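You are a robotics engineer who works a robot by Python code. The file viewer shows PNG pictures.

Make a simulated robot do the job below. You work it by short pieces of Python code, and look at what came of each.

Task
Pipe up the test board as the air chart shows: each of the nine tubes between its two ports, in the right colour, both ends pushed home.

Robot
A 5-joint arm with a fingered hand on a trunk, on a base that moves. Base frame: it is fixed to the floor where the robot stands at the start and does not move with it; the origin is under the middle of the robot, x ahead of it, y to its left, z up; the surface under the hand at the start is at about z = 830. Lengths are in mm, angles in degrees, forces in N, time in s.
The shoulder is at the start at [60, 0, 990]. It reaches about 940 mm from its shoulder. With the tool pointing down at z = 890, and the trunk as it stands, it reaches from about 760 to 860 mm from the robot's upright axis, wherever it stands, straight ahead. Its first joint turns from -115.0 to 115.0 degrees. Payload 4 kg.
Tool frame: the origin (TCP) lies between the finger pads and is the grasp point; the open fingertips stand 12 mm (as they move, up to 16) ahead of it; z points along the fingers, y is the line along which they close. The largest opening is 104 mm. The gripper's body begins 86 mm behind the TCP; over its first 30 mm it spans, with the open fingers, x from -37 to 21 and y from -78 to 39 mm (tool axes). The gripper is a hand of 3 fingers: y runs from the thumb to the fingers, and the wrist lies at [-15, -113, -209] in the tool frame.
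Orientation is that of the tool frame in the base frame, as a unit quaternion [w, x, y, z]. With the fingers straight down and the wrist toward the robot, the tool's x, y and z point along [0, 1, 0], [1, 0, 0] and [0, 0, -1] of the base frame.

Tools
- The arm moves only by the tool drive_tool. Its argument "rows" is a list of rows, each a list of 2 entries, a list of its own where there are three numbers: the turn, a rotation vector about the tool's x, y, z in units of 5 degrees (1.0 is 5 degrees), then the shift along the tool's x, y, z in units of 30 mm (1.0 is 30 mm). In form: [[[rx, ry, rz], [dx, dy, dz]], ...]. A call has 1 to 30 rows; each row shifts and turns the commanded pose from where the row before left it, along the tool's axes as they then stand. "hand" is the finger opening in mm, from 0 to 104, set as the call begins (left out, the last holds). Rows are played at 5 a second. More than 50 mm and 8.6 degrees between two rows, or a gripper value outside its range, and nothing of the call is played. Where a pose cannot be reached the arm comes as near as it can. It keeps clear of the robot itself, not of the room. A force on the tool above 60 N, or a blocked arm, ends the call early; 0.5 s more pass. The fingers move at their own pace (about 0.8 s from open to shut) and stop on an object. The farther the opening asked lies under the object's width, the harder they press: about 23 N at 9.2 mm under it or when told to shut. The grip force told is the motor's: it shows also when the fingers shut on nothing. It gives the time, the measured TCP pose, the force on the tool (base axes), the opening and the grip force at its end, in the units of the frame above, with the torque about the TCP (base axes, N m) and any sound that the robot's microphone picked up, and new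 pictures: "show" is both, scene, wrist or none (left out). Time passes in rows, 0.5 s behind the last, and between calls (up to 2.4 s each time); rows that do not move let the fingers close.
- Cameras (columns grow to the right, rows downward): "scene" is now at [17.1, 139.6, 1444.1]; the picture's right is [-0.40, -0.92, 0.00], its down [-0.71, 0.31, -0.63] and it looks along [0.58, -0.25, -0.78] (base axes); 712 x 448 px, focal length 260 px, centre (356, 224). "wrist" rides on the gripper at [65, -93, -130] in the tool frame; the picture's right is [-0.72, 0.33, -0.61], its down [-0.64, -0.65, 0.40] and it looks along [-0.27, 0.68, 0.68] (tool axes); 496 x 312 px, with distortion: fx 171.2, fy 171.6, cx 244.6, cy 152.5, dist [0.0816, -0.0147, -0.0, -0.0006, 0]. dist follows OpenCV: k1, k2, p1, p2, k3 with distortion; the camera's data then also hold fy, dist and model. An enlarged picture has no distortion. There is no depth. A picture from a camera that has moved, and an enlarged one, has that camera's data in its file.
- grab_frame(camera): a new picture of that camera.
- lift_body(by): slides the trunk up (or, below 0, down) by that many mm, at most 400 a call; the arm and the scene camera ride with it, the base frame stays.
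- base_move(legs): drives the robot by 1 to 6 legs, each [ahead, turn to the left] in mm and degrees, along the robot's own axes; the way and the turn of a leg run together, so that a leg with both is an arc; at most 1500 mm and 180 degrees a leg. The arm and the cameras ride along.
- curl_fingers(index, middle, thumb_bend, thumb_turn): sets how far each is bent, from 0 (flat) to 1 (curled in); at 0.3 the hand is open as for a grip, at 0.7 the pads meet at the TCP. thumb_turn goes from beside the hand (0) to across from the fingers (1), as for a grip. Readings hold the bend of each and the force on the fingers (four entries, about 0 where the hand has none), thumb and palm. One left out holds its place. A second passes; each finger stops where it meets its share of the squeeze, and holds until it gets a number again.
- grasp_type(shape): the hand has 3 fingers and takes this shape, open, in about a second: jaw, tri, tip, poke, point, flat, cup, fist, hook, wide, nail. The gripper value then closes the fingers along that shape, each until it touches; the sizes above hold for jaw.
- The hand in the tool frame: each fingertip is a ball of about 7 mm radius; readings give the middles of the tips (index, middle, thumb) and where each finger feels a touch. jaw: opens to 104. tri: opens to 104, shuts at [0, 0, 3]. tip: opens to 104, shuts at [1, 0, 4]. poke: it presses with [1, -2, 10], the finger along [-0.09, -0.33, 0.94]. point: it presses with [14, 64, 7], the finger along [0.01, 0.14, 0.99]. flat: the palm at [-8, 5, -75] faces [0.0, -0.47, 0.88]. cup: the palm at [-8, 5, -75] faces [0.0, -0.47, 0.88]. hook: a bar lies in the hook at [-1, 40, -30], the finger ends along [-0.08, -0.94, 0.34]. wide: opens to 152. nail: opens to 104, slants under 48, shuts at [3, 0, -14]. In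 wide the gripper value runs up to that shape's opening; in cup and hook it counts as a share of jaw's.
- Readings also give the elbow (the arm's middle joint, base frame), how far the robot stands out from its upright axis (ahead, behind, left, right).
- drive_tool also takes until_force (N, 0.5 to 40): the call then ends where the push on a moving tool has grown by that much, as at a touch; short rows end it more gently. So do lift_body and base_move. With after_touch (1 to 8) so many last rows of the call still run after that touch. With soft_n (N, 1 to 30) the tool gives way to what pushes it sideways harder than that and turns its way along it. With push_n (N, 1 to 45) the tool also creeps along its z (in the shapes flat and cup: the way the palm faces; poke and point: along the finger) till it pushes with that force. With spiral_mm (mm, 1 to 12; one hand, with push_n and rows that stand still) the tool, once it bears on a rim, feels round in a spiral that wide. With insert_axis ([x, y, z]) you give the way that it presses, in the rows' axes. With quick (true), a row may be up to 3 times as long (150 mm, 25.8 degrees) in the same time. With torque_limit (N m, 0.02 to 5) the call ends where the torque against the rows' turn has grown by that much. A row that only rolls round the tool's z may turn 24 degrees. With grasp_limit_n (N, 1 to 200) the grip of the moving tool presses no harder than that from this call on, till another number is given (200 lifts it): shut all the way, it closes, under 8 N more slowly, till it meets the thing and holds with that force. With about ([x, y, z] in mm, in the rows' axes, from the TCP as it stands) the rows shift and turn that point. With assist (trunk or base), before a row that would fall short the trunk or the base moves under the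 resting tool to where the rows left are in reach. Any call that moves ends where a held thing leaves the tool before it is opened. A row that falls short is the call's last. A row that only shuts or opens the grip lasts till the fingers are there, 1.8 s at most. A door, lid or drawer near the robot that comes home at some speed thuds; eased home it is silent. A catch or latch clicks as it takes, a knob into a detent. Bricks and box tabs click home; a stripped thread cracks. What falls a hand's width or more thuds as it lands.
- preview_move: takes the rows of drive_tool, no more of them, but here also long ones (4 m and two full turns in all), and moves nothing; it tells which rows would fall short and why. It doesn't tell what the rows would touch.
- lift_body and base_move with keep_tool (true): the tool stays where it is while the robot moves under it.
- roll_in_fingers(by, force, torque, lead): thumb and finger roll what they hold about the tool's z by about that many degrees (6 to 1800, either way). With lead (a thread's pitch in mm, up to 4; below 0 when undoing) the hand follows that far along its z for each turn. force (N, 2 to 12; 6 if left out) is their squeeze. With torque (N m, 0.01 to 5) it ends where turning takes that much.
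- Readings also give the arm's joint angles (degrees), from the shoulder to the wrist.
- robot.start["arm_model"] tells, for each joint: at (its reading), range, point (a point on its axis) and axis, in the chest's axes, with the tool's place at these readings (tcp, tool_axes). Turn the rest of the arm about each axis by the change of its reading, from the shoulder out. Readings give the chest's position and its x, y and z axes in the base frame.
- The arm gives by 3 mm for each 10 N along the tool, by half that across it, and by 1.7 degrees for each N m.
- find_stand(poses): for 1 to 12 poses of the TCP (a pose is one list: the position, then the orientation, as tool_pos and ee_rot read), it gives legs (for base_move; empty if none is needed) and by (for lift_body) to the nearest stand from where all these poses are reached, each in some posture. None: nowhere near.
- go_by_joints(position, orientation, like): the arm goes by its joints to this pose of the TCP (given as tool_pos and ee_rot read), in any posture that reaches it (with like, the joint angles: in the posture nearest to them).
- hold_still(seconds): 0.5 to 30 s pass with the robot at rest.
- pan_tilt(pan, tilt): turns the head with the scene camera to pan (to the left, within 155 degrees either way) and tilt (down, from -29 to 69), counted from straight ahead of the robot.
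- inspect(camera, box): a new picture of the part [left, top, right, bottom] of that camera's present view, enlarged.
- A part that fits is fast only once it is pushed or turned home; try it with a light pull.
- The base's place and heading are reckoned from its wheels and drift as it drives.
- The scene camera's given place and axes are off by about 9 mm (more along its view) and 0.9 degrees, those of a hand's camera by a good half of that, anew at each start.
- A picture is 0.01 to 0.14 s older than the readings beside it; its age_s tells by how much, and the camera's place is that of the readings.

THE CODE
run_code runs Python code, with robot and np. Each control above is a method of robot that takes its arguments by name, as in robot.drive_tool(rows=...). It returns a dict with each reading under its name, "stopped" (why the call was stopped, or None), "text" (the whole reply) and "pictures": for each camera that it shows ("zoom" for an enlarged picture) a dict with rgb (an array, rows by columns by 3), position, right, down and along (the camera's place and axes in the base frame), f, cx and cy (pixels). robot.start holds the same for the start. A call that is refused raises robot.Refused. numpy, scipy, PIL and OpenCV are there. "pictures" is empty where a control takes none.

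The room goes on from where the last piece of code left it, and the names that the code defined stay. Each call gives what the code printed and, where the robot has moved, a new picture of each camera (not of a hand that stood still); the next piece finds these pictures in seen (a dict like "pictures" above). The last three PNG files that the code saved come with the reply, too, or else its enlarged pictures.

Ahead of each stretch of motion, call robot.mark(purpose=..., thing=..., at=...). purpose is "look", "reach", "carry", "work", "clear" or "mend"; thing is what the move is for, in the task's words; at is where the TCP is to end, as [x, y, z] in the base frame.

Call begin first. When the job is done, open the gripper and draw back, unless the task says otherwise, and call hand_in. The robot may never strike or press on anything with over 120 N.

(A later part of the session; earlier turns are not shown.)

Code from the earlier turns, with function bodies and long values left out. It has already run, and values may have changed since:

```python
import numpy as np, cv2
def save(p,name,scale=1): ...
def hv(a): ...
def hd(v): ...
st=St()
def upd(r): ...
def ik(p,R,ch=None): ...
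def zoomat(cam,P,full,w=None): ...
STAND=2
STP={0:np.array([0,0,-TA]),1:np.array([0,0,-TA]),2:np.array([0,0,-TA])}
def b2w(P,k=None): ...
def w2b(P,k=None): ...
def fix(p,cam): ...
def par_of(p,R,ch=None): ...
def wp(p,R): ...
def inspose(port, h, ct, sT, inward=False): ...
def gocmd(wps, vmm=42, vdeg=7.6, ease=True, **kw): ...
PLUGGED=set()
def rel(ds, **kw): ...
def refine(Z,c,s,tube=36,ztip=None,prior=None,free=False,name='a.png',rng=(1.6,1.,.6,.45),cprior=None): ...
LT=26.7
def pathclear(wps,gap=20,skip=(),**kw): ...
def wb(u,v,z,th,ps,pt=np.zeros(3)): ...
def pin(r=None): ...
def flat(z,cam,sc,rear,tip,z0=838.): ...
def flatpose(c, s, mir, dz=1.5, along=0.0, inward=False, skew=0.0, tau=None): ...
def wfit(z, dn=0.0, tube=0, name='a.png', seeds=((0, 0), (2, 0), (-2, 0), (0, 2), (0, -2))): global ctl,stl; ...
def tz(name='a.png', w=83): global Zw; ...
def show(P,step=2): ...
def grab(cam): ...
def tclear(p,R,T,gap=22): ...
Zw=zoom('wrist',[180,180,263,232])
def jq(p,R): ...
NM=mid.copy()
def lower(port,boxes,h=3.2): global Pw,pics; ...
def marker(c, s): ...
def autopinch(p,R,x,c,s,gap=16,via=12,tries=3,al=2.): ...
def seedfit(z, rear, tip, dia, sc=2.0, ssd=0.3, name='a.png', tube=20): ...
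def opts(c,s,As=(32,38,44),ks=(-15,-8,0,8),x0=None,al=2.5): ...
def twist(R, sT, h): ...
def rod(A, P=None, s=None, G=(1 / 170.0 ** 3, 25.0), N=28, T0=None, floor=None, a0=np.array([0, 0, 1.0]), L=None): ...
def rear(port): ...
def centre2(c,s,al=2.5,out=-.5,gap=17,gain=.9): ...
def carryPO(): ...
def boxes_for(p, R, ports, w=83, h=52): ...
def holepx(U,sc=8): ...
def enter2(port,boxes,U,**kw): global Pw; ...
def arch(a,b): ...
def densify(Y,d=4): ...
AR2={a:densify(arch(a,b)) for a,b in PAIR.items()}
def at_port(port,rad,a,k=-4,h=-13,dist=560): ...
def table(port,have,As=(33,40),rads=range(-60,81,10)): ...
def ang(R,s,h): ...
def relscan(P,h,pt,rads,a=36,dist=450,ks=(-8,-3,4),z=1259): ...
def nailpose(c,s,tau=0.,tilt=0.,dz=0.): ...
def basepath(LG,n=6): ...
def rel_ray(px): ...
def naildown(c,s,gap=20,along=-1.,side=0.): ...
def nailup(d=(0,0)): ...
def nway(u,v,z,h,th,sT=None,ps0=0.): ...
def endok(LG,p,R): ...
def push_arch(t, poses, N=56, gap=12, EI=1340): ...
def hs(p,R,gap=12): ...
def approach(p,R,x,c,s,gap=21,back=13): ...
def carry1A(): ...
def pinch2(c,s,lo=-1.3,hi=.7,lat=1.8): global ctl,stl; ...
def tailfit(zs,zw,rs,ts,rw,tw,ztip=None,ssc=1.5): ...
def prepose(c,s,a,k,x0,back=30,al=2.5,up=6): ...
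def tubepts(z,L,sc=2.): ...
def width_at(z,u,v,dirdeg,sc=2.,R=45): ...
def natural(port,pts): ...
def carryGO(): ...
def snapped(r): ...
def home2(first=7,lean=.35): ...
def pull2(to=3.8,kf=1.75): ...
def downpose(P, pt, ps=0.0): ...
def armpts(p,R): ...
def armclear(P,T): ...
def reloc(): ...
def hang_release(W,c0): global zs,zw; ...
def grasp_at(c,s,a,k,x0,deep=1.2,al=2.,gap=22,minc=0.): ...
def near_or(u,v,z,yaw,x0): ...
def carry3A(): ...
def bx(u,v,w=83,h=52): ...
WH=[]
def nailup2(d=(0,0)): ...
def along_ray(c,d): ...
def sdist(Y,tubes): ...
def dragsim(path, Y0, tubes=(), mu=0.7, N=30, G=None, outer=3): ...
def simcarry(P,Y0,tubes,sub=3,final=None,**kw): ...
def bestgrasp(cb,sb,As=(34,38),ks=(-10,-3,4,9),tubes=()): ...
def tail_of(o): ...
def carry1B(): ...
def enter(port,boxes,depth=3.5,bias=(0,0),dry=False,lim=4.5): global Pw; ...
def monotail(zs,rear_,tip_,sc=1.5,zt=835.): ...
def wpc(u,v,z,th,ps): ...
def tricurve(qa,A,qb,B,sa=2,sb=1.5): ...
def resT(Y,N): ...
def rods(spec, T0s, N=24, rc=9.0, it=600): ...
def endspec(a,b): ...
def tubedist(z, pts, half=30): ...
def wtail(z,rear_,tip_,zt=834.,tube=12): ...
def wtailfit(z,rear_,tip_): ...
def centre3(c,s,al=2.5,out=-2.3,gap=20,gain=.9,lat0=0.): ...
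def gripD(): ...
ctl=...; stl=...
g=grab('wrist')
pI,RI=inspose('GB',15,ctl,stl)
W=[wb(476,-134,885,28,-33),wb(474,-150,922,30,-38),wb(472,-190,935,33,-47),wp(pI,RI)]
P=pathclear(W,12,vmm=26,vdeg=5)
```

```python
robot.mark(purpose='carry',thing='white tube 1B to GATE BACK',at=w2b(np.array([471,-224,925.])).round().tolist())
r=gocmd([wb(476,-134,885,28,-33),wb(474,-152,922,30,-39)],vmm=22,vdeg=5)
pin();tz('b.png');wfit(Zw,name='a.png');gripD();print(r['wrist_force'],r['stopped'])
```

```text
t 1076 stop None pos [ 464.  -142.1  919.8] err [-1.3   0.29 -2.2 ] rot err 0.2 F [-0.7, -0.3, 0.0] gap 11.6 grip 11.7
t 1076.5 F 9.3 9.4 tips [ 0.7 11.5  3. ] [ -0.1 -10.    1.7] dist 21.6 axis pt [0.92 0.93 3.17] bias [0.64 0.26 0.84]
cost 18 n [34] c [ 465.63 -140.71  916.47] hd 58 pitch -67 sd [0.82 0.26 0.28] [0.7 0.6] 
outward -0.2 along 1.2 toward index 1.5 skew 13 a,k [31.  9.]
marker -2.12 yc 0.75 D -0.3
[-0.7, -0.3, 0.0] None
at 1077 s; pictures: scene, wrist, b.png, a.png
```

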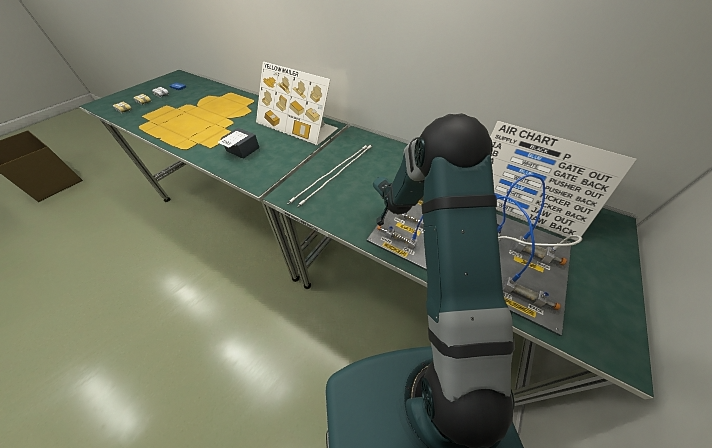

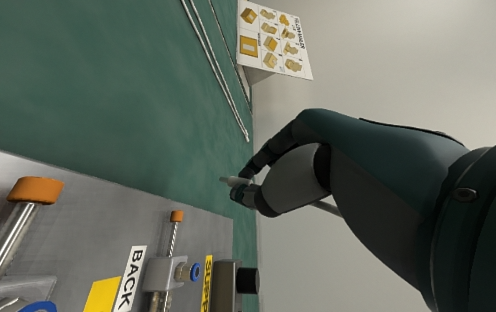

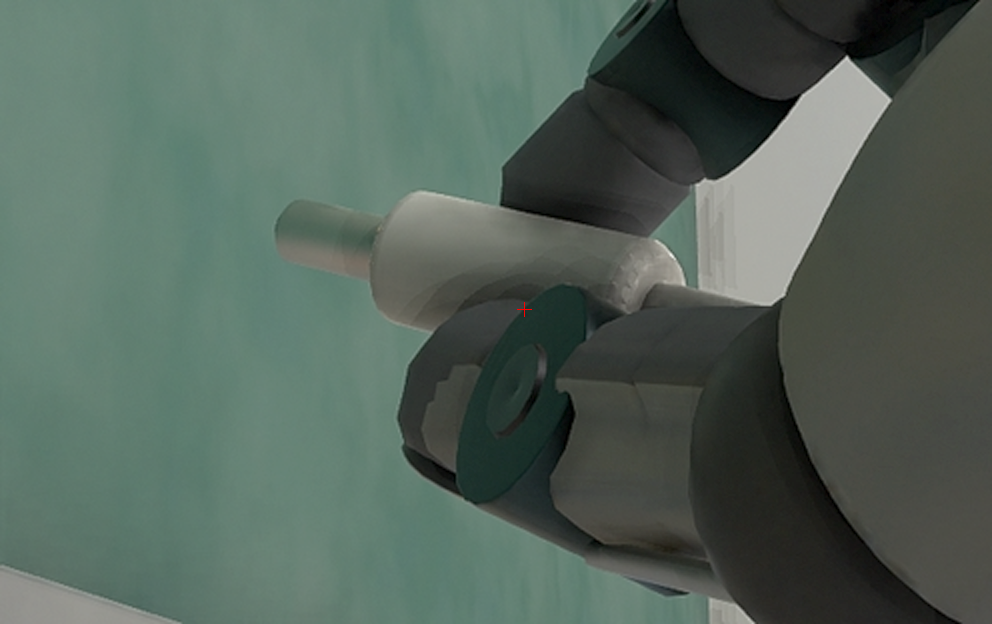

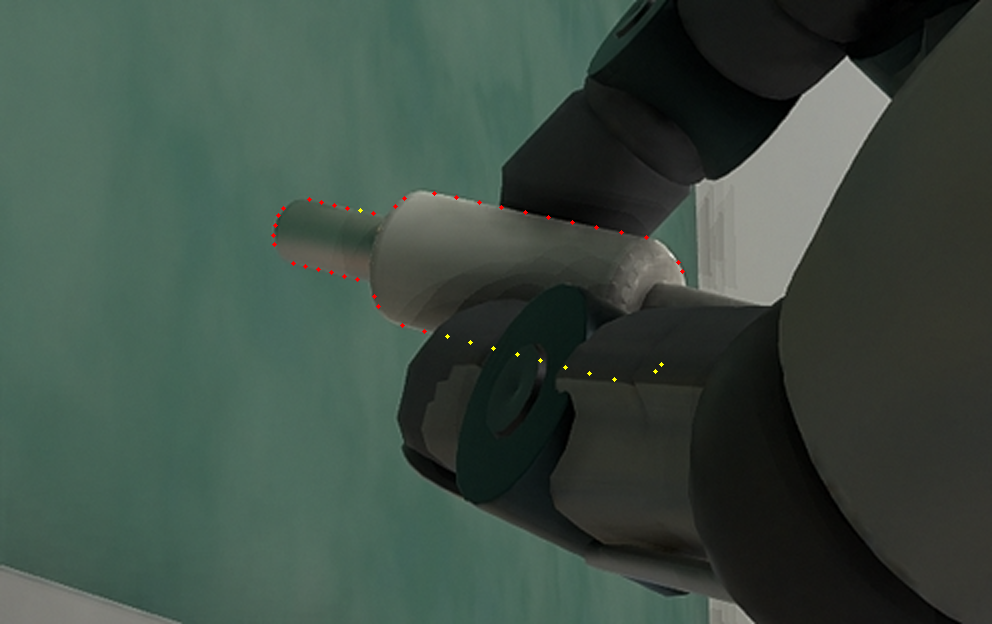

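```python
sT=stl.copy();sT[1]*=.7;sT/=np.linalg.norm(sT)
pI,RI=inspose('GB',13,ctl,sT);print(b2w(pI),par_of(pI,RI))
W=[wb(472,-190,933,35,-50),wp(pI,RI)]
P=pathclear(W,12,vmm=22,vdeg=4.5)
for p,R in P: print(b2w(p+R@(ctl+LT*stl)).round(),end=' ')
print();print([tclear(a,b,AR2['3A'],12)[0] for a,b in P])
r=gocmd(W,vmm=22,vdeg=4.5)
pin();tz('b.png');wfit(Zw,name='a.png');gripD();print(r['wrist_force'],r['stopped']);print(boxes_for(st.p,st.R,['GB','KB']))
```

```text
[ 470.41 -224.26  925.75] (np.float64(47.935459461171575), np.float64(-50.70966689587031))
n 7 all ok True qmin [  5.  38.   0. 107.   0. -32. -51.] qmax [  9.  43.   0. 111.   0.  -7. -42.]
[49.7, 44.3, 40.3, 38.7, 37.1, 34.0, 31.6]
[ 481. -149.  897.] [ 480. -163.  901.] [ 479. -181.  904.] [ 477. -199.  902.] [ 474. -212.  900.] [ 473. -219.  897.] [ 472. -223.  895.] 
[57, 55, 52, 49, 48, 48, 48]
t 1078 stop None pos [ 456.5 -213.9  925.3] err [-2.07  0.53 -0.45] rot err 0.5 F [0.8, 0.5, 0.0] gap 11.6 grip 11.8
t 1078.5 F 9.1 9.0 tips [ 0.7 11.5  3. ] [ 0.9 -9.9  2.2] dist 21.4 axis pt [-0.39  1.08  3.26] bias [-1.19 -0.14  0.73]
cost 15 n [34] c [ 457.15 -213.5   921.02] hd 57 pitch -87 sd [0.66 0.17 0.43] [0.6 0.5] 
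outward -0.4 along 1.4 toward index 1.4 skew 11 a,k [31.  9.]
marker -2.16 yc 0.80 D -0.3
[0.8, 0.5, 0.0] None
{'GB': (array([211., 181.]), 204), 'KB': (array([121., 123.]), 141)}
at 1079 s; pictures: scene, wrist, b.png, a.png
```

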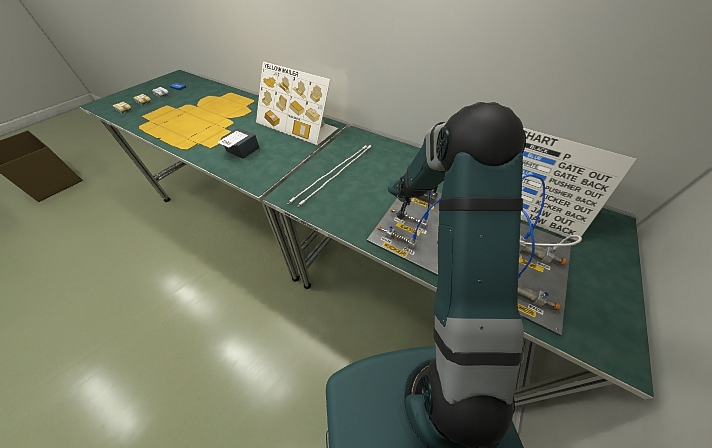

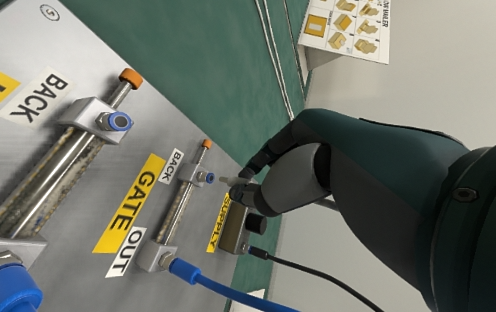

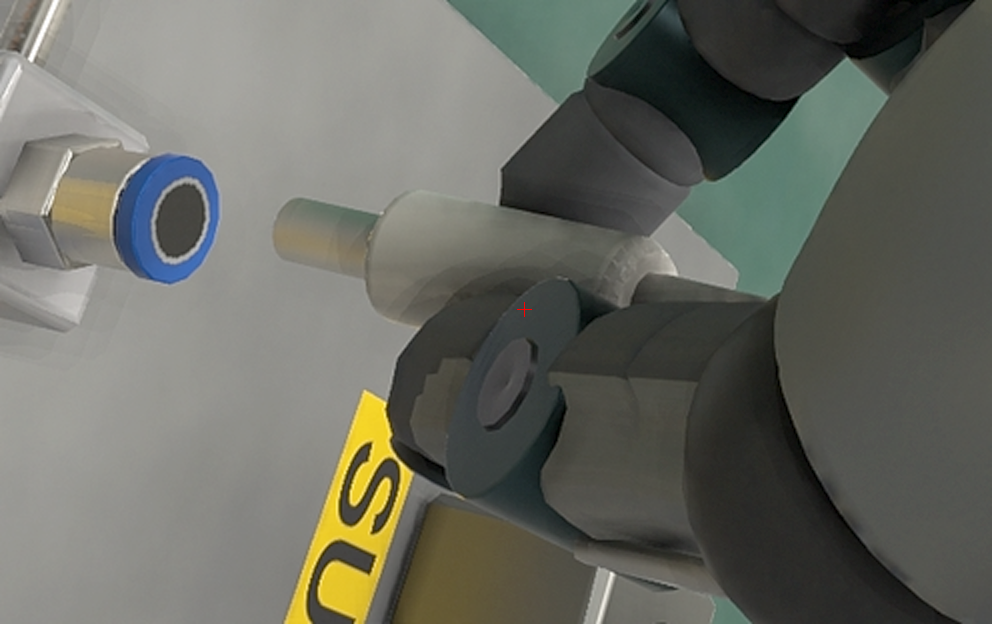

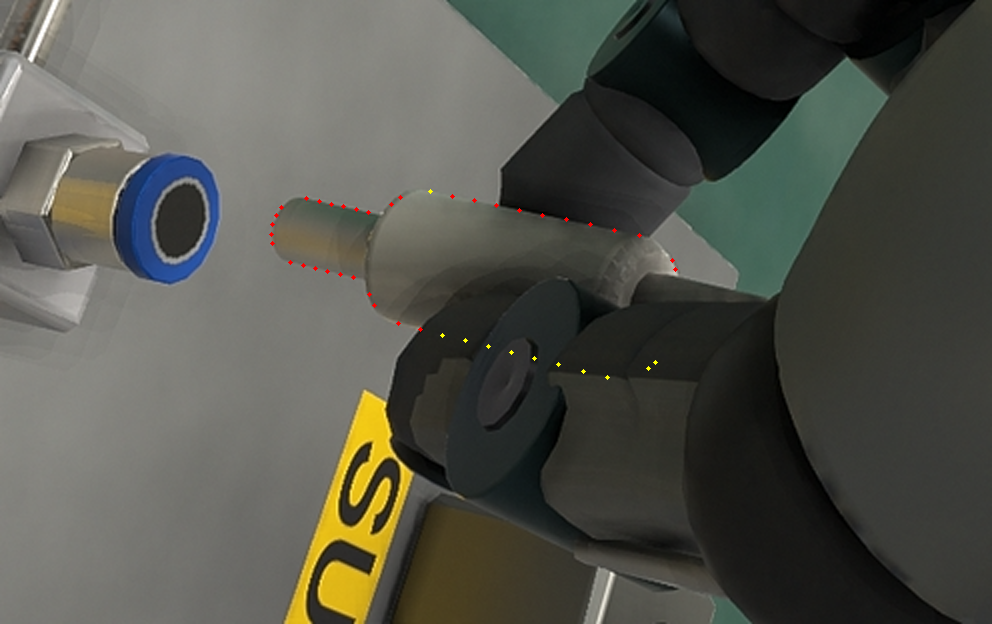

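```python
robot.mark(purpose='work',thing='white tube plug into GATE BACK',at=(st.p+[0,0,-26]).round().tolist())
lower('GB',[bx(211,181),bx(121,123)],h=3.5);print(boxes_for(st.p,st.R,['GB','KB']));pin()
```

```text
anchor [('GB', 0.01), ('KB', 0.0)] [-0.93  0.99 -1.46  0.02  0.01  0.07] sd [0.22 0.31 0.42]
offset [-0.94  1.01 -1.46]
t 1079 stop None pos [ 457.4 -213.8  915.6] err [-1.69 -0.27  0.33] rot err 0.3 F [-0.6, 1.1, 0.4] gap 11.6 grip 12.0
cost 14 n [35] c [ 458.   -213.54  911.2 ] hd 154 pitch -90 sd [0.66 0.17 0.47] [0.6 0.5] 
outward -0.3 along 1.5 toward index 1.5 skew 11 a,k [31.  9.]
px/mm x [24. 15.] y [ 16. -39.] z [32.  7.] hole at [432. 353.]
tip-hole [-0.65 -0.44  3.75] [-0.  0. -1.]
{'GB': (array([218., 181.]), 198), 'KB': (array([131., 117.]), 136)}
t 1079.3 F 9.1 9.1 tips [ 0.7 11.5  3. ] [ 0.9 -9.9  2.2] dist 21.4 axis pt [1.45 0.97 3.8 ] bias [0.7  0.05 1.3 ]
at 1079 s; pictures: scene, wrist, b.png, a.png
```

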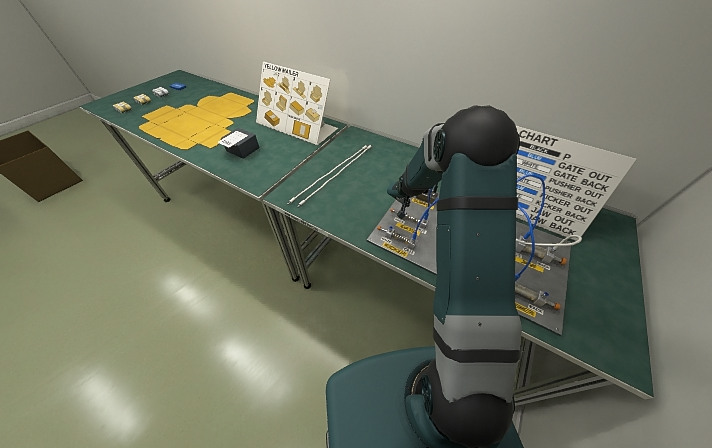

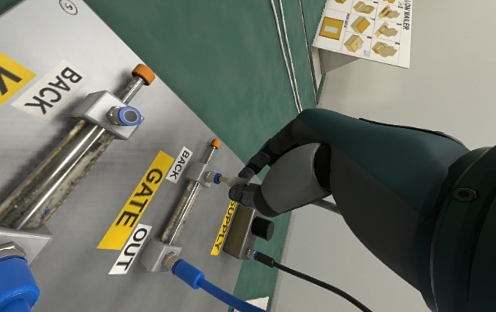

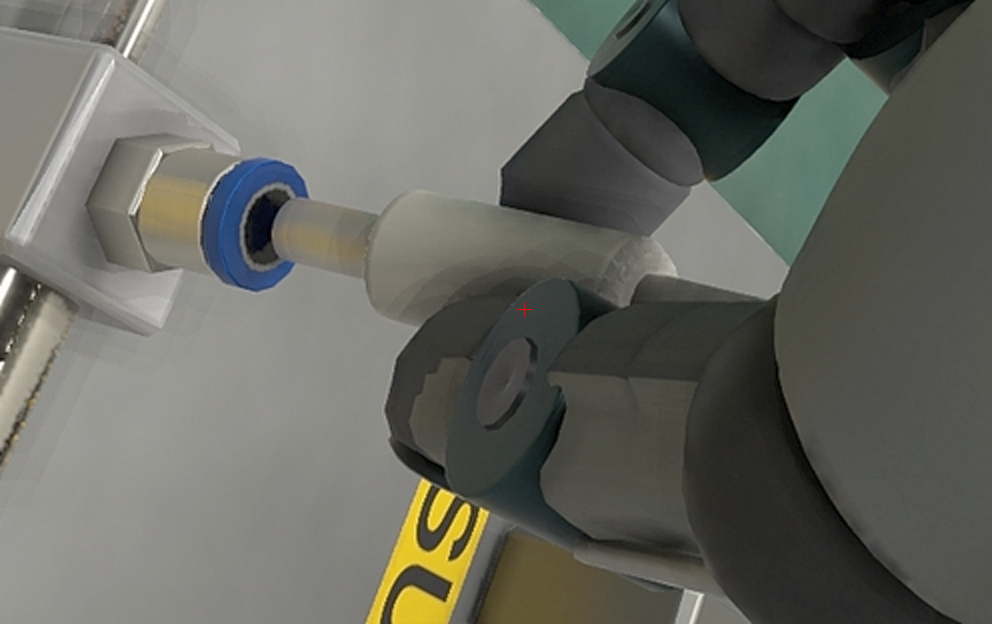

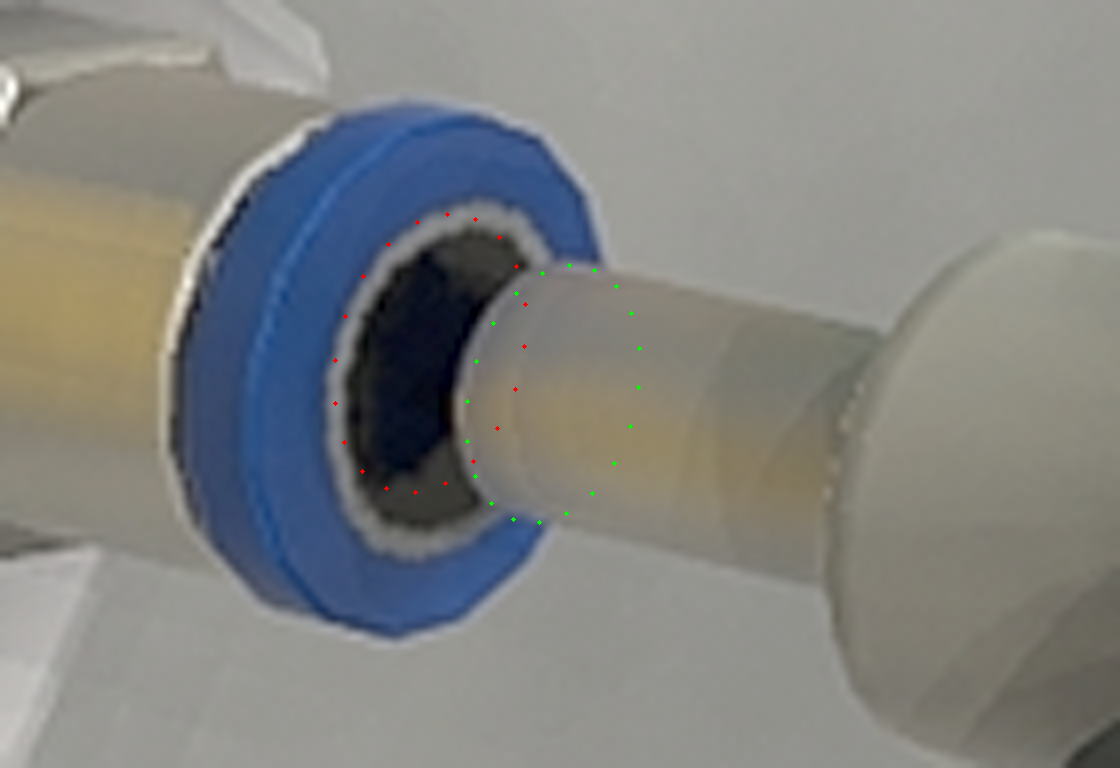

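```python
enter2('GB',[bx(131,117)],(449,379))
```

```text
anchor [('KB', 0.01), ('GB', 0.02)] [-1.26  0.41 -0.37  0.01 -0.04  0.15] sd [0.23 0.27 0.42]
tip-hole [-0.35  0.15  2.67]
t 1081 None pos [ 456.4 -213.9  909. ] F [-0.1, 0.6, 2.1] [0.1, 0.73, 1.84] fing [9.9, 0.1, 0.1, 0.1, 9.4, 0.0] []
px/mm x [24. 15.] y [ 16. -40.] z [33.  8.] hole at [688. 440.]
[-1.35  0.05 -3.93]
t 1081.4 F 9.9 9.4 tips [ 0.7 11.5  3. ] [-0.5 -9.6  2.2] dist 21.1 axis pt [0.95 1.5  3.41] bias [0.9  0.21 1.03]
at 1081 s; pictures: scene, wrist, b.png, a.png
```

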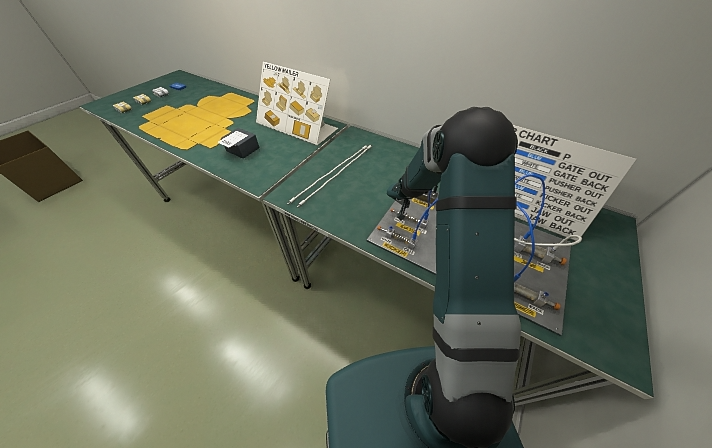

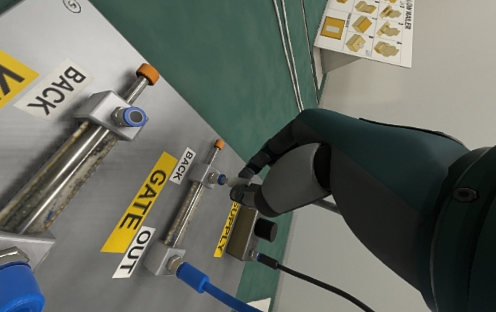

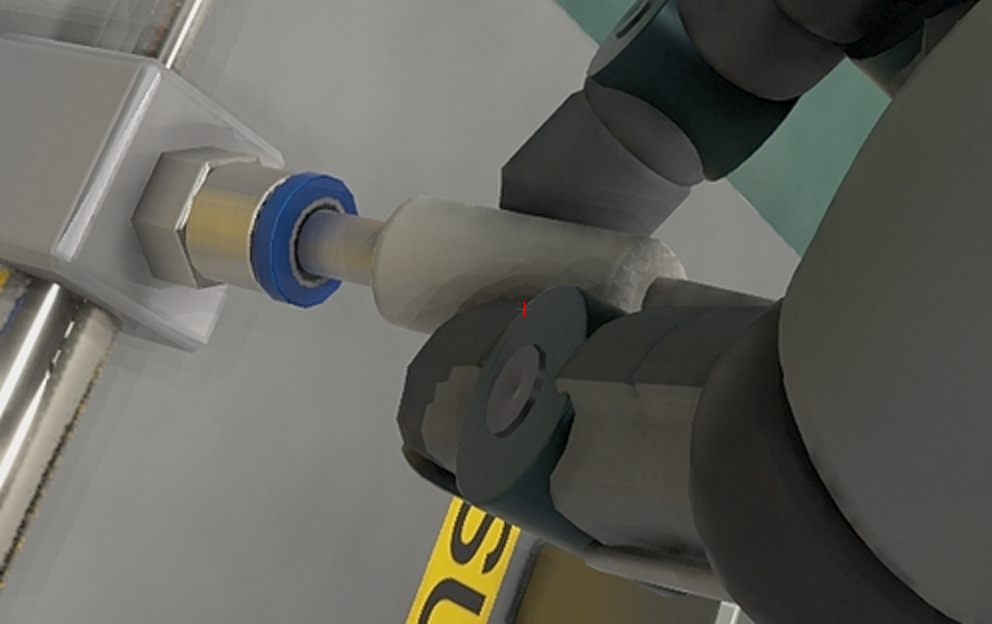

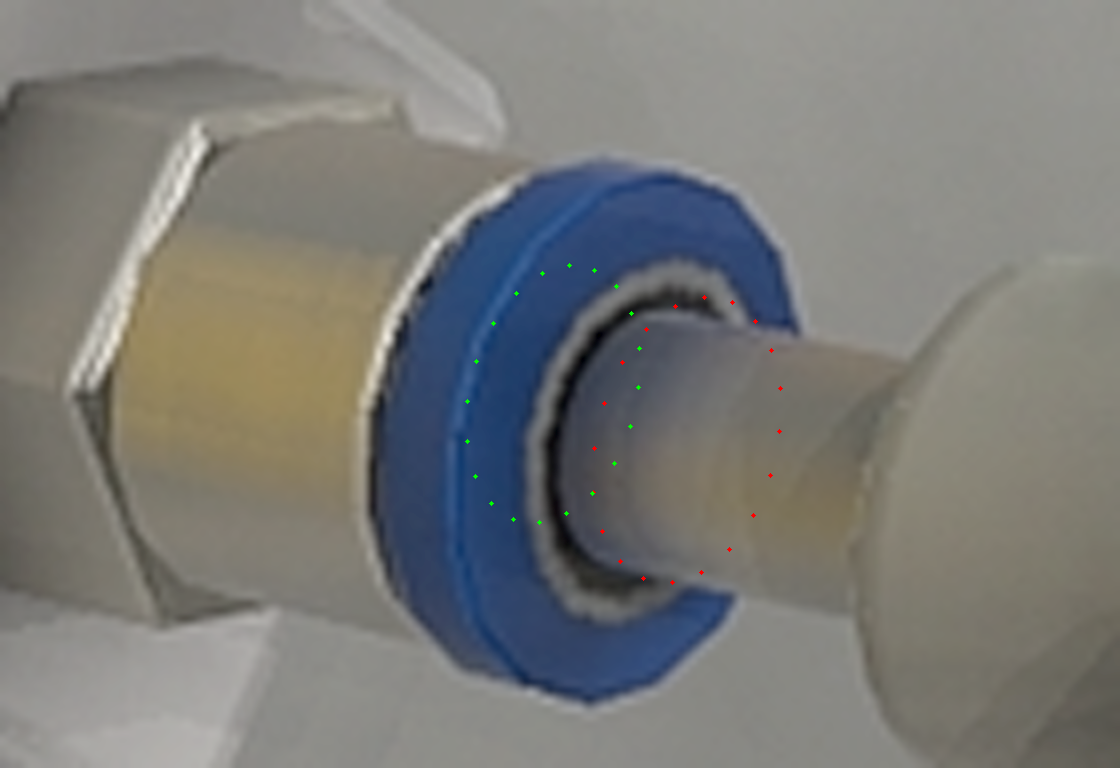

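```python
ok=home2(first=6)
```

```text
t 1083 None pos [ 456.4 -213.7  902.8] F [1.6, 1.4, 10.4] [1.26, 2.2, 10.55] fing [21.8, 0.0, 0.0, 0.1, 19.4, 0.0] []
t 1085 None pos [ 456.8 -213.8  898. ] F [1.0, 2.1, 9.9] [0.63, 1.88, 9.74] fing [20.7, 0.1, 0.1, 0.0, 18.9, 0.1] ['heard: snap']
t 1084.7 F 20.7 18.9 tips [ 0.5 10.9  2.8] [-0.5 -9.6  2.2] dist 20.5 axis pt [0.7  1.13 3.14] bias [0.8  0.15 0.78]
snap
at 1085 s; pictures: scene, wrist, b.png
```

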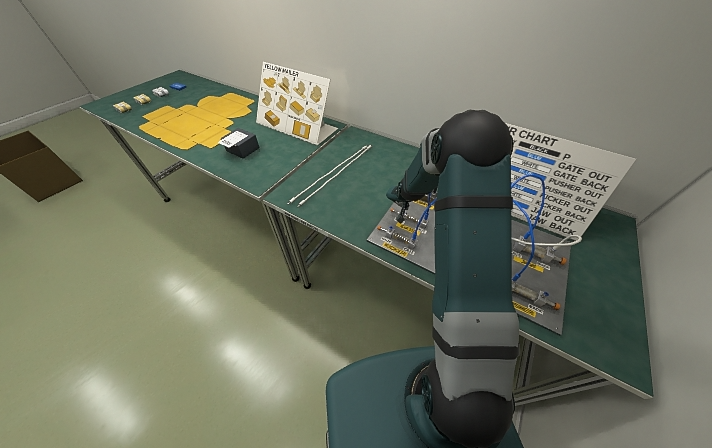

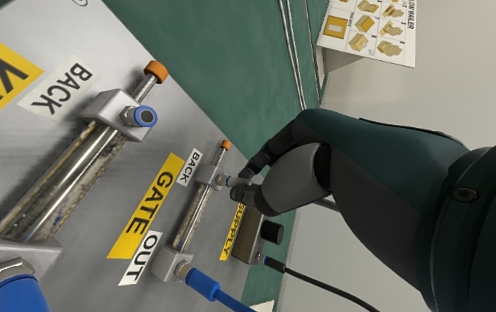

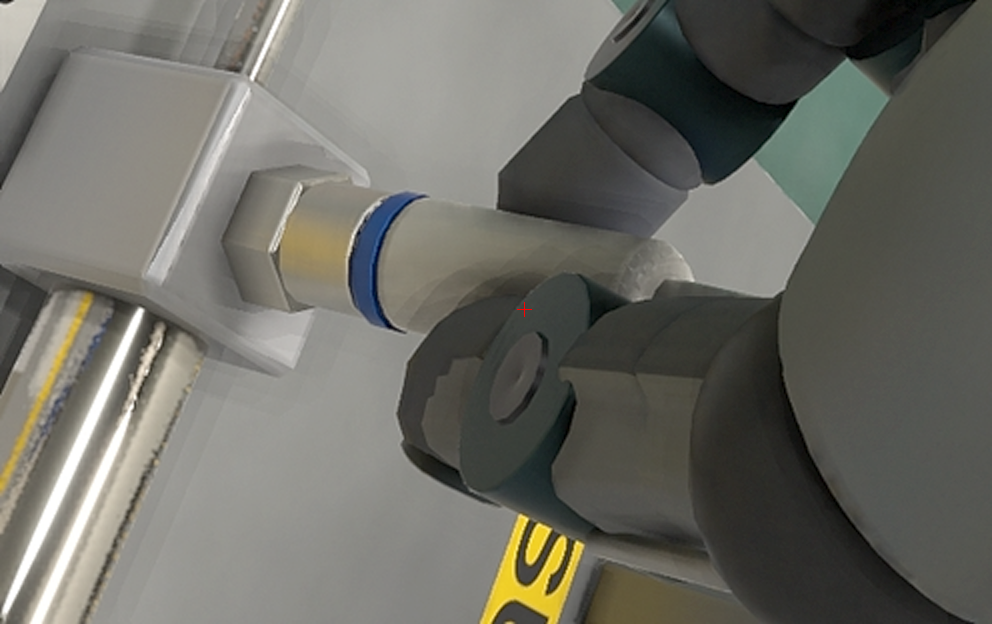

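```python
f=pull2();print(f)
```

```text
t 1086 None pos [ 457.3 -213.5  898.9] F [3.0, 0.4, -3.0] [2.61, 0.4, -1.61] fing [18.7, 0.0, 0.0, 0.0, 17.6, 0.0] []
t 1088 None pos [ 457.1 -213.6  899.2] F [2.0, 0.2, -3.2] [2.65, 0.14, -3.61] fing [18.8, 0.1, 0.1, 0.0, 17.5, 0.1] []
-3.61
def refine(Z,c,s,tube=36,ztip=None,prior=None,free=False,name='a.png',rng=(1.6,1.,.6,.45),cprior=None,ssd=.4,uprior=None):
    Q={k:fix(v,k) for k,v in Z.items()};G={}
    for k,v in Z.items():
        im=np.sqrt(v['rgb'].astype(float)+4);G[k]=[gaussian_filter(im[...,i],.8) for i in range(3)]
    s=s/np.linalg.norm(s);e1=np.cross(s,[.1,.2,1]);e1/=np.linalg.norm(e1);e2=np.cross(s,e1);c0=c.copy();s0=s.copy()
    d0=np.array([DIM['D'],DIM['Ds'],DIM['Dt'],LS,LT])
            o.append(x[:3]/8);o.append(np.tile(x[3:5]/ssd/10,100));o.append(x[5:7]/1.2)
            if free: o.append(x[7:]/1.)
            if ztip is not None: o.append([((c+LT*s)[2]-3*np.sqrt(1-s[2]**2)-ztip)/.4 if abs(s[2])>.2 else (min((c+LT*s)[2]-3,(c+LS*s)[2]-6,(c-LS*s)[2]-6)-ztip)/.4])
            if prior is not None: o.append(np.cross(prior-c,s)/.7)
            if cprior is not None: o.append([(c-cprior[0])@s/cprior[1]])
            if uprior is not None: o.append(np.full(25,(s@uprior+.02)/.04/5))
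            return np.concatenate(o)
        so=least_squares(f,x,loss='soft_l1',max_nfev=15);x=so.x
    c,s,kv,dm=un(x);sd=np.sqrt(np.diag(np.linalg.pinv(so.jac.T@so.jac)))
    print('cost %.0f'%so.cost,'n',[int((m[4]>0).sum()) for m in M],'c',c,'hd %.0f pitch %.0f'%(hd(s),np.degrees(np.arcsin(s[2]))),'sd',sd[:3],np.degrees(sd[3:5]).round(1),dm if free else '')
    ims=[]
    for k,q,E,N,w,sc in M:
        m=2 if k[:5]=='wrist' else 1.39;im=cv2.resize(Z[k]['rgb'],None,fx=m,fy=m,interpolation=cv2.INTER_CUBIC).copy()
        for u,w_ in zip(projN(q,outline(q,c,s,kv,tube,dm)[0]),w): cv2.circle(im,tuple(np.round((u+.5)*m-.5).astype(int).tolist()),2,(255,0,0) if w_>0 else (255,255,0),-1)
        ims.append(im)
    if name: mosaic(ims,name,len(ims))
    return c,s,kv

at 1088 s; pictures: scene, wrist, b.png
```

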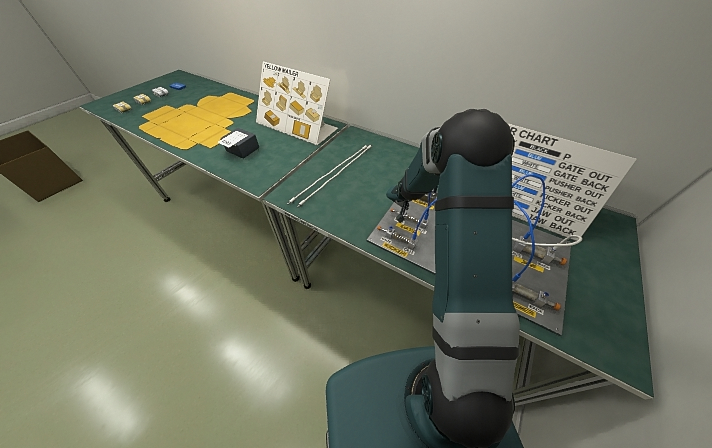

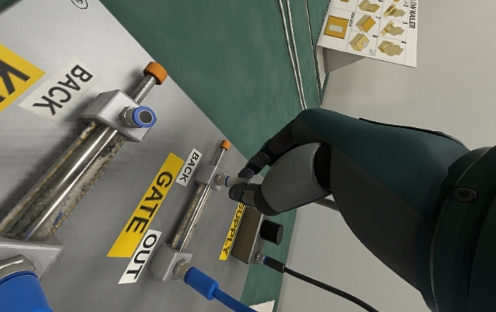

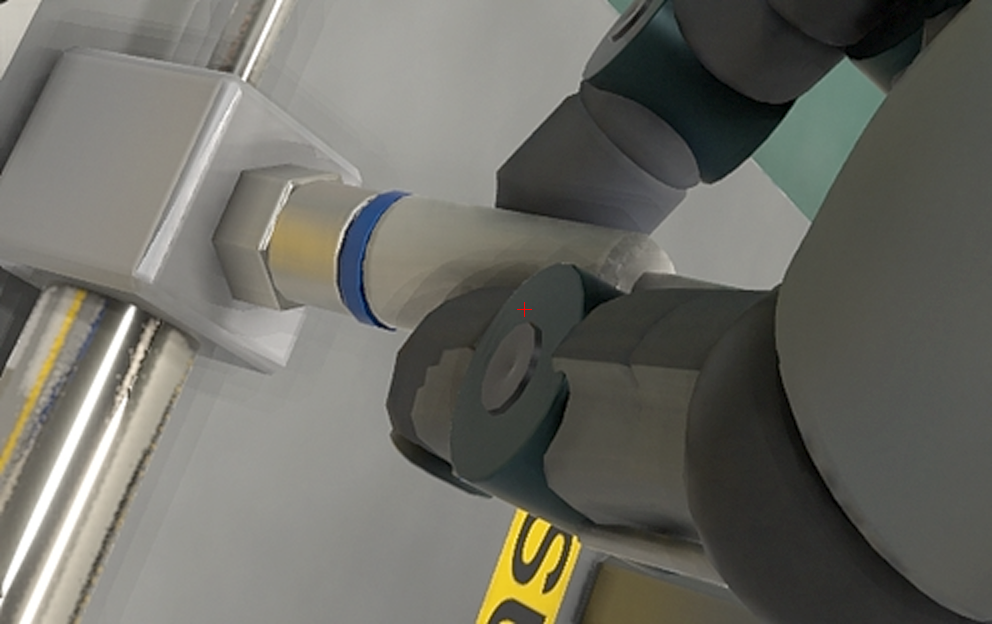

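```python
PLUGGED.add('GB');print(PLUGGED);print(WH)
g=fix(grab('scene'),'scene');zs=zoomat('scene',w2b(np.array([330,165,838.])),g);save(zs,'s.png',1.4)
print(list(AR2))
```

```text
{'1B', '4B', 'JB', 'KO', 'JO', '1A', '2A', 'PO', '3A', 'SUP', 'GB', '4A', 'GO', 'P'}
[(array([338.21, 120.77, 839.03]), array([-0.99, -0.07,  0.09])), (array([334.6 , 164.4 , 839.23]), array([-0.99,  0.  ,  0.1 ])), (array([327.37, 207.03, 839.19]), array([-0.99, -0.  ,  0.1 ]))]
['1A', '1B', '2A', '2B', '3A', '3B', '4A', '4B', 'P']
at 1088 s; pictures: s.png
```

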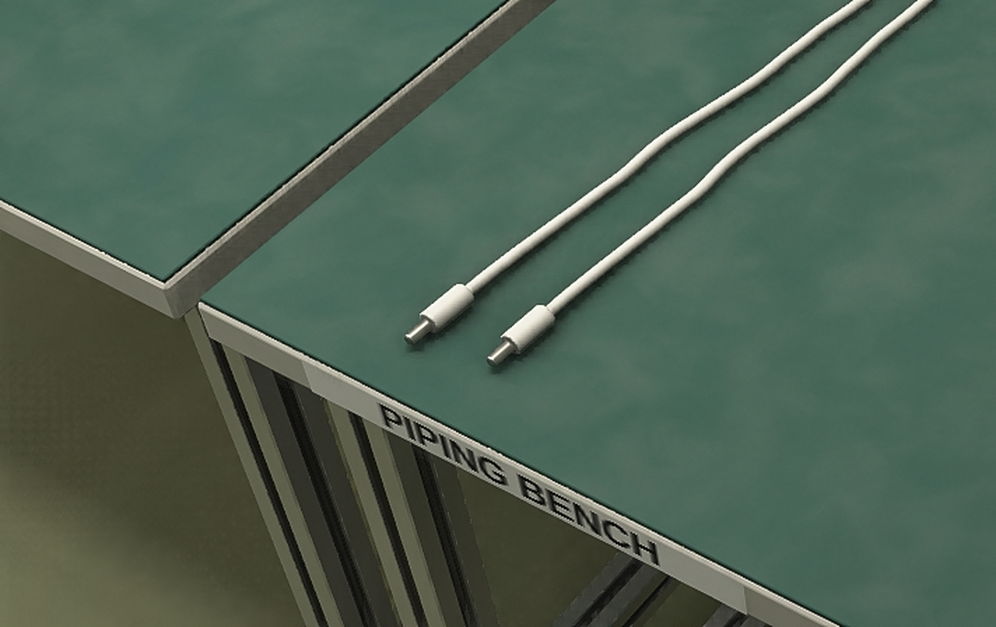

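```python
c,s=flat(zs,'scene',1.4,(548,310),(492,361))
c,s,kv=refine({'scene':zs},c,s,ztip=831.5,name='a.png');print(b2w(c),hd(s)+STP[STAND][2])
p,R,t_,sk=flatpose(c,s,True,tau=-27);pg=c-R@NM;SN=R.T@hv(hd(s)+sk);print(sk,par_of(pg,R),ik(pg,R),b2w(pg))
th,ps=par_of(pg,R)
Wm=[wb(405,-150,950,46,-48),wb(350,20,935,th,ps),wp(pg+[0,0,62],R)]
th0,ps0=par_of(st.p,st.R);W0=[np.r_[st.p-st.R[:,2]*b+[0,0,u_],th0,ps0] for b,u_ in zip((20,38),(8,22))]
print([b2w(w[:3]) for w in W0]);st.cmd=None;P=pathclear(W0+Wm,22,skip=('GB',),vmm=38)
for k in ('1A','3A','1B'): print(k,[tclear(a,b,AR2[k],22)[0] for a,b in P])
```

```text
len 40.5 board [332.23 150.21 838.  ] hd base 176 rel radial 119 dist 776
cost 30 n [65] c [335.15 164.65 838.69] hd 180 pitch 6 sd [0.53 0.37 0.5 ] [1.2 1. ] 
[330.65 149.1  838.69] 182.27223787285806
-1.4855033097489612 (np.float64(42.27857276866902), np.float64(-38.20512133637477)) (array([-20.  ,  73.27,   0.  ,  56.54,   0.  ,   2.44, -38.23]), np.float64(0.5070532552426088), True) [339.57 151.56 826.69]
[array([ 460.23, -217.63,  924.24]), array([ 452.43, -212.35,  953.58])]
n 14 all ok True qmin [-20.  33.   0.  61.   0. -10. -52.] qmax [  8.  66.   0. 111.   0.   6. -38.]
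[41.0, 75.3, 79.3, 75.4, 80.3, 88.2, 99.2, 95.4, 90.9, 84.3, 73.5, 60.0, 48.9, 43.5]
1A [55, 63, 96, 131, 157, 182, 206, 229, 250, 270, 291, 313, 329, 338]
3A [53, 74, 91, 112, 136, 158, 181, 203, 226, 249, 272, 294, 312, 320]
1B [9, 13, 38, 70, 102, 136, 171, 193, 214, 233, 250, 267, 281, 288]
at 1088 s; pictures: a.png
```

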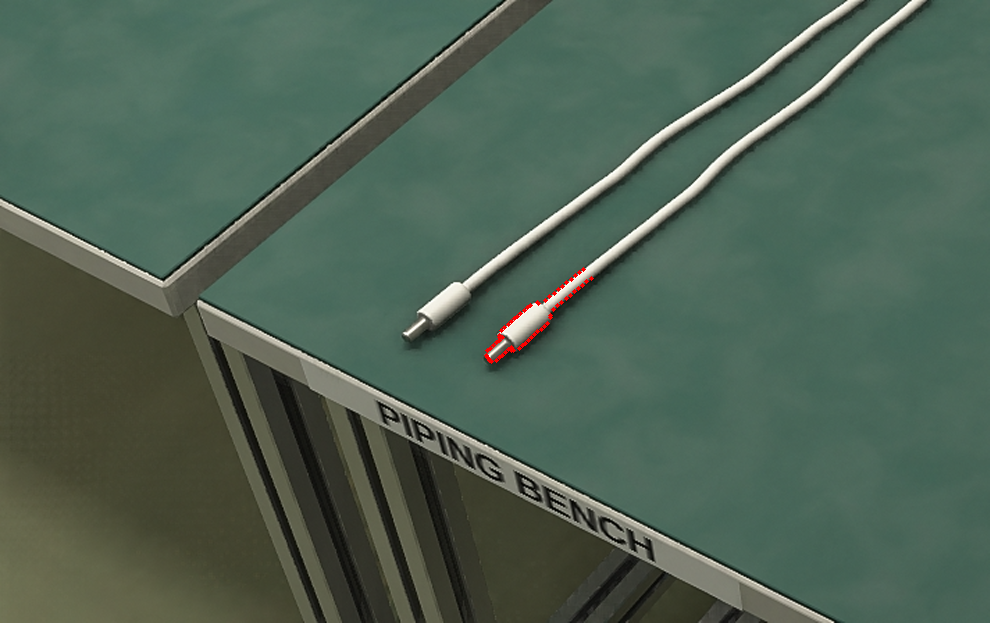

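```python
robot.mark(purpose='clear',thing='white tube plug in GATE BACK',at=W0[1][:3].round().tolist())
rel([[0,0,-2],[0,0,0]],hand=22,grasp_limit_n=11)
robot.mark(purpose='reach',thing='white tube for 3B to KICKER BACK',at=pg.round().tolist())
r=gocmd(W0+Wm,vmm=38);cm=st.cmd
upd(robot.grasp_type(shape='nail'));st.cmd=cm
zw=zoomat('wrist',c,fix(grab('wrist'),'wrist'));save(zw,'a.png',2)
g=fix(grab('scene'),'scene');zs2=zoomat('scene',w2b(np.array([450,-300,950.])),g,w=230);save(zs2,'s.png',1.5)
```

```text
t 1088 None pos [ 455.3 -215.2  899.4] F [0.0, 0.1, 0.1] None fing [0.1, 0.1, 0.0, 0.0, 0.0, 0.1] []
t 1092 stop None pos [350.  169.8 885.2] err [ 5.84  3.08 -3.49] rot err 0.5 F [-0.3, -0.1, 1.2] gap 23.4 grip 0.1
at 1093 s; pictures: scene, wrist, a.png, s.png
```

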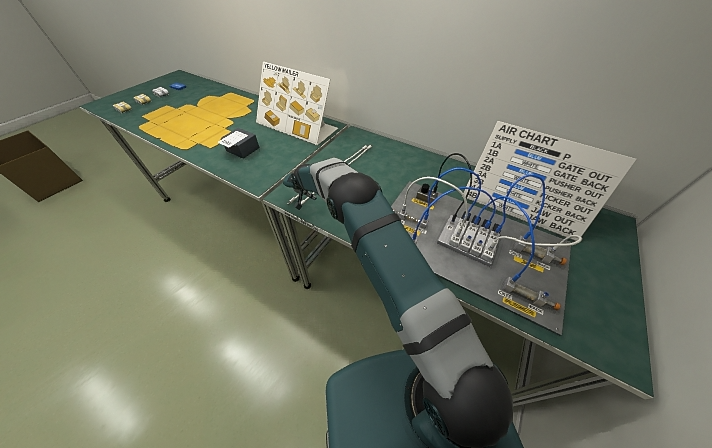

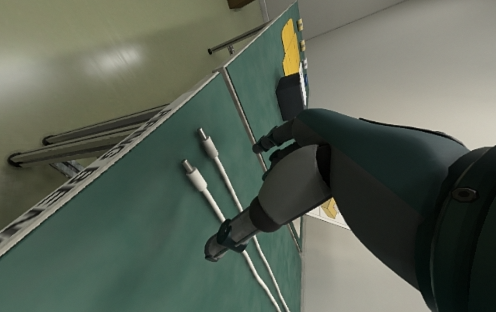

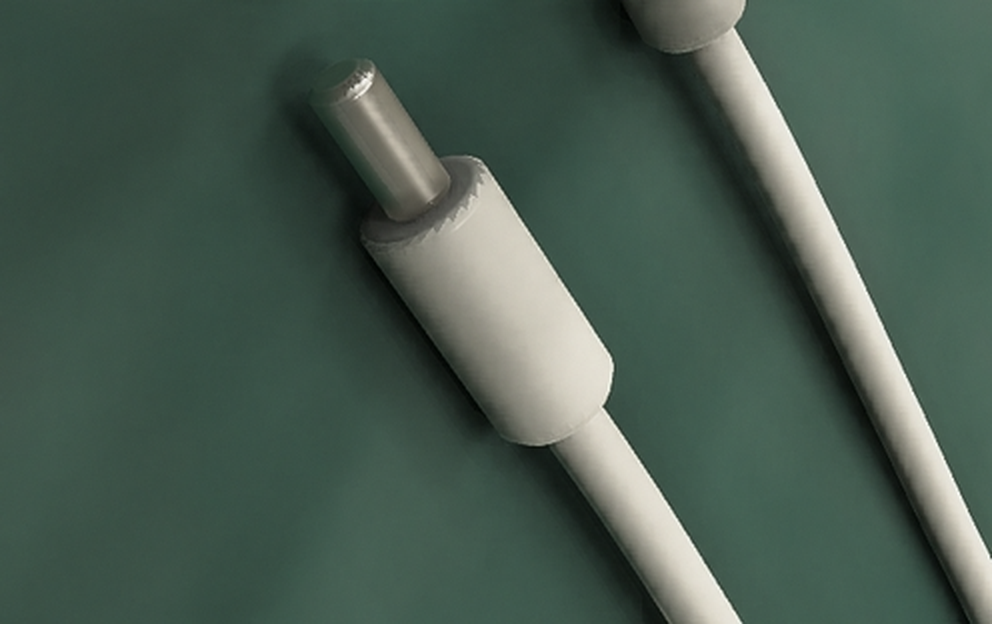

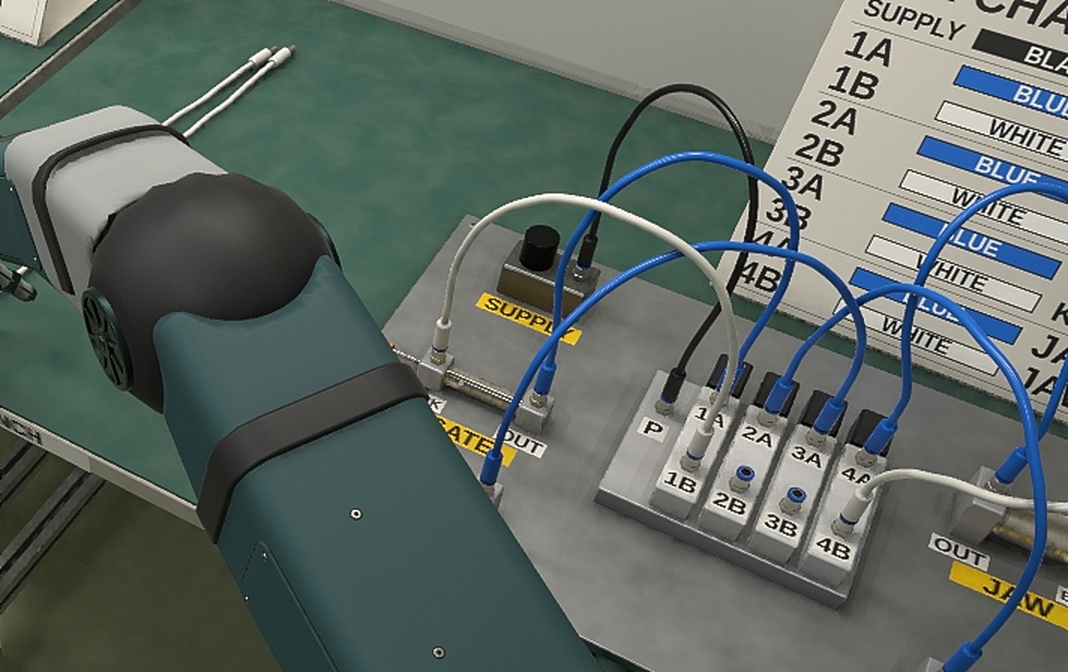

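```python
c1,s1=flat(zw,'wrist',2,(560,412),(342,80))
c1,s1,kv=refine({'wrist':zw},c1,s1,ztip=831.5,name='a.png');print(b2w(c1),hd(s1)+STP[STAND][2],c1-c)
c,s=c1,s1
p,R,t_,sk=flatpose(c,s,True,tau=-27);pg=c-R@NM;SN=R.T@hv(hd(s)+sk);print(sk,par_of(pg,R),ik(pg,R),b2w(pg))
```

```text
len 39.0 board [330.47 149.5  838.  ] hd base 173 rel radial 116 dist 775
cost 5 n [54] c [335.06 165.84 837.5 ] hd 174 pitch -0 sd [0.3  0.22 0.32] [1.  0.8] 
[330.51 150.29 837.5 ] 176.3886179398919 [-0.09  1.2  -1.19]
4.388181066172697 (np.float64(42.278569059173606), np.float64(-38.204711336698715)) (array([-20.  ,  73.67,   0.  ,  56.11,   0.  ,   2.5 , -38.2 ]), np.float64(0.5229034295132954), True) [339.42 152.75 825.51]
at 1093 s; pictures: a.png
```

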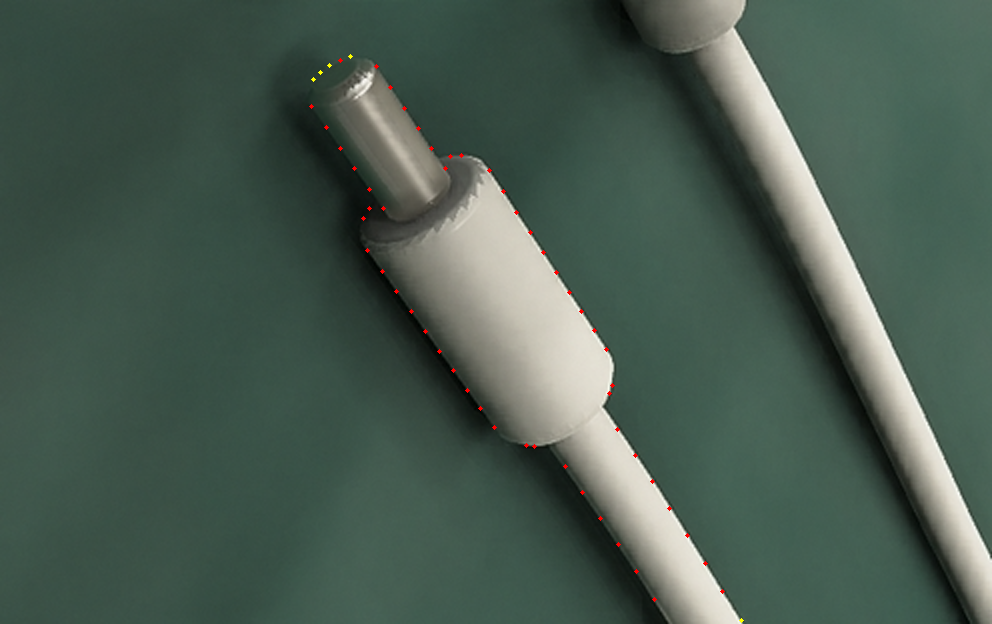

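```python
r=gocmd([wp(pg+[0,0,28],R)],vmm=14,vdeg=4,hand=22)
naildown(c,s,gap=22,along=0,side=0);tz('b.png')
```

```text
t 1096 stop None pos [348.3 167.9 847.5] err [ 4.23 -0.01 -6.01] rot err 0.4 F [-0.7, -0.5, -0.8] gap 34.4 grip 5.0
t 1098 None pos [344.9 170.  832.5] F [-0.8, -0.1, 0.3] None fing [0.0, 0.0, 0.0, 0.0, 0.1, 0.0] []
rest [-0.53 -3.32 -6.78]
t 1099 stopped in row 4: the force on the tool changed by as much as was asked; the commanded pose now lies on the row's line, as far along as the tool got pos [344.7 168.3 829.1] F [0.4, -0.7, 2.6] None fing [1.7, 0.0, 0.1, 0.0, 0.0, 0.0] []
[array([332.21, 170.69, 842.23]), array([330.83, 133.84, 840.44])]
at 1099 s; pictures: scene, wrist, b.png
```

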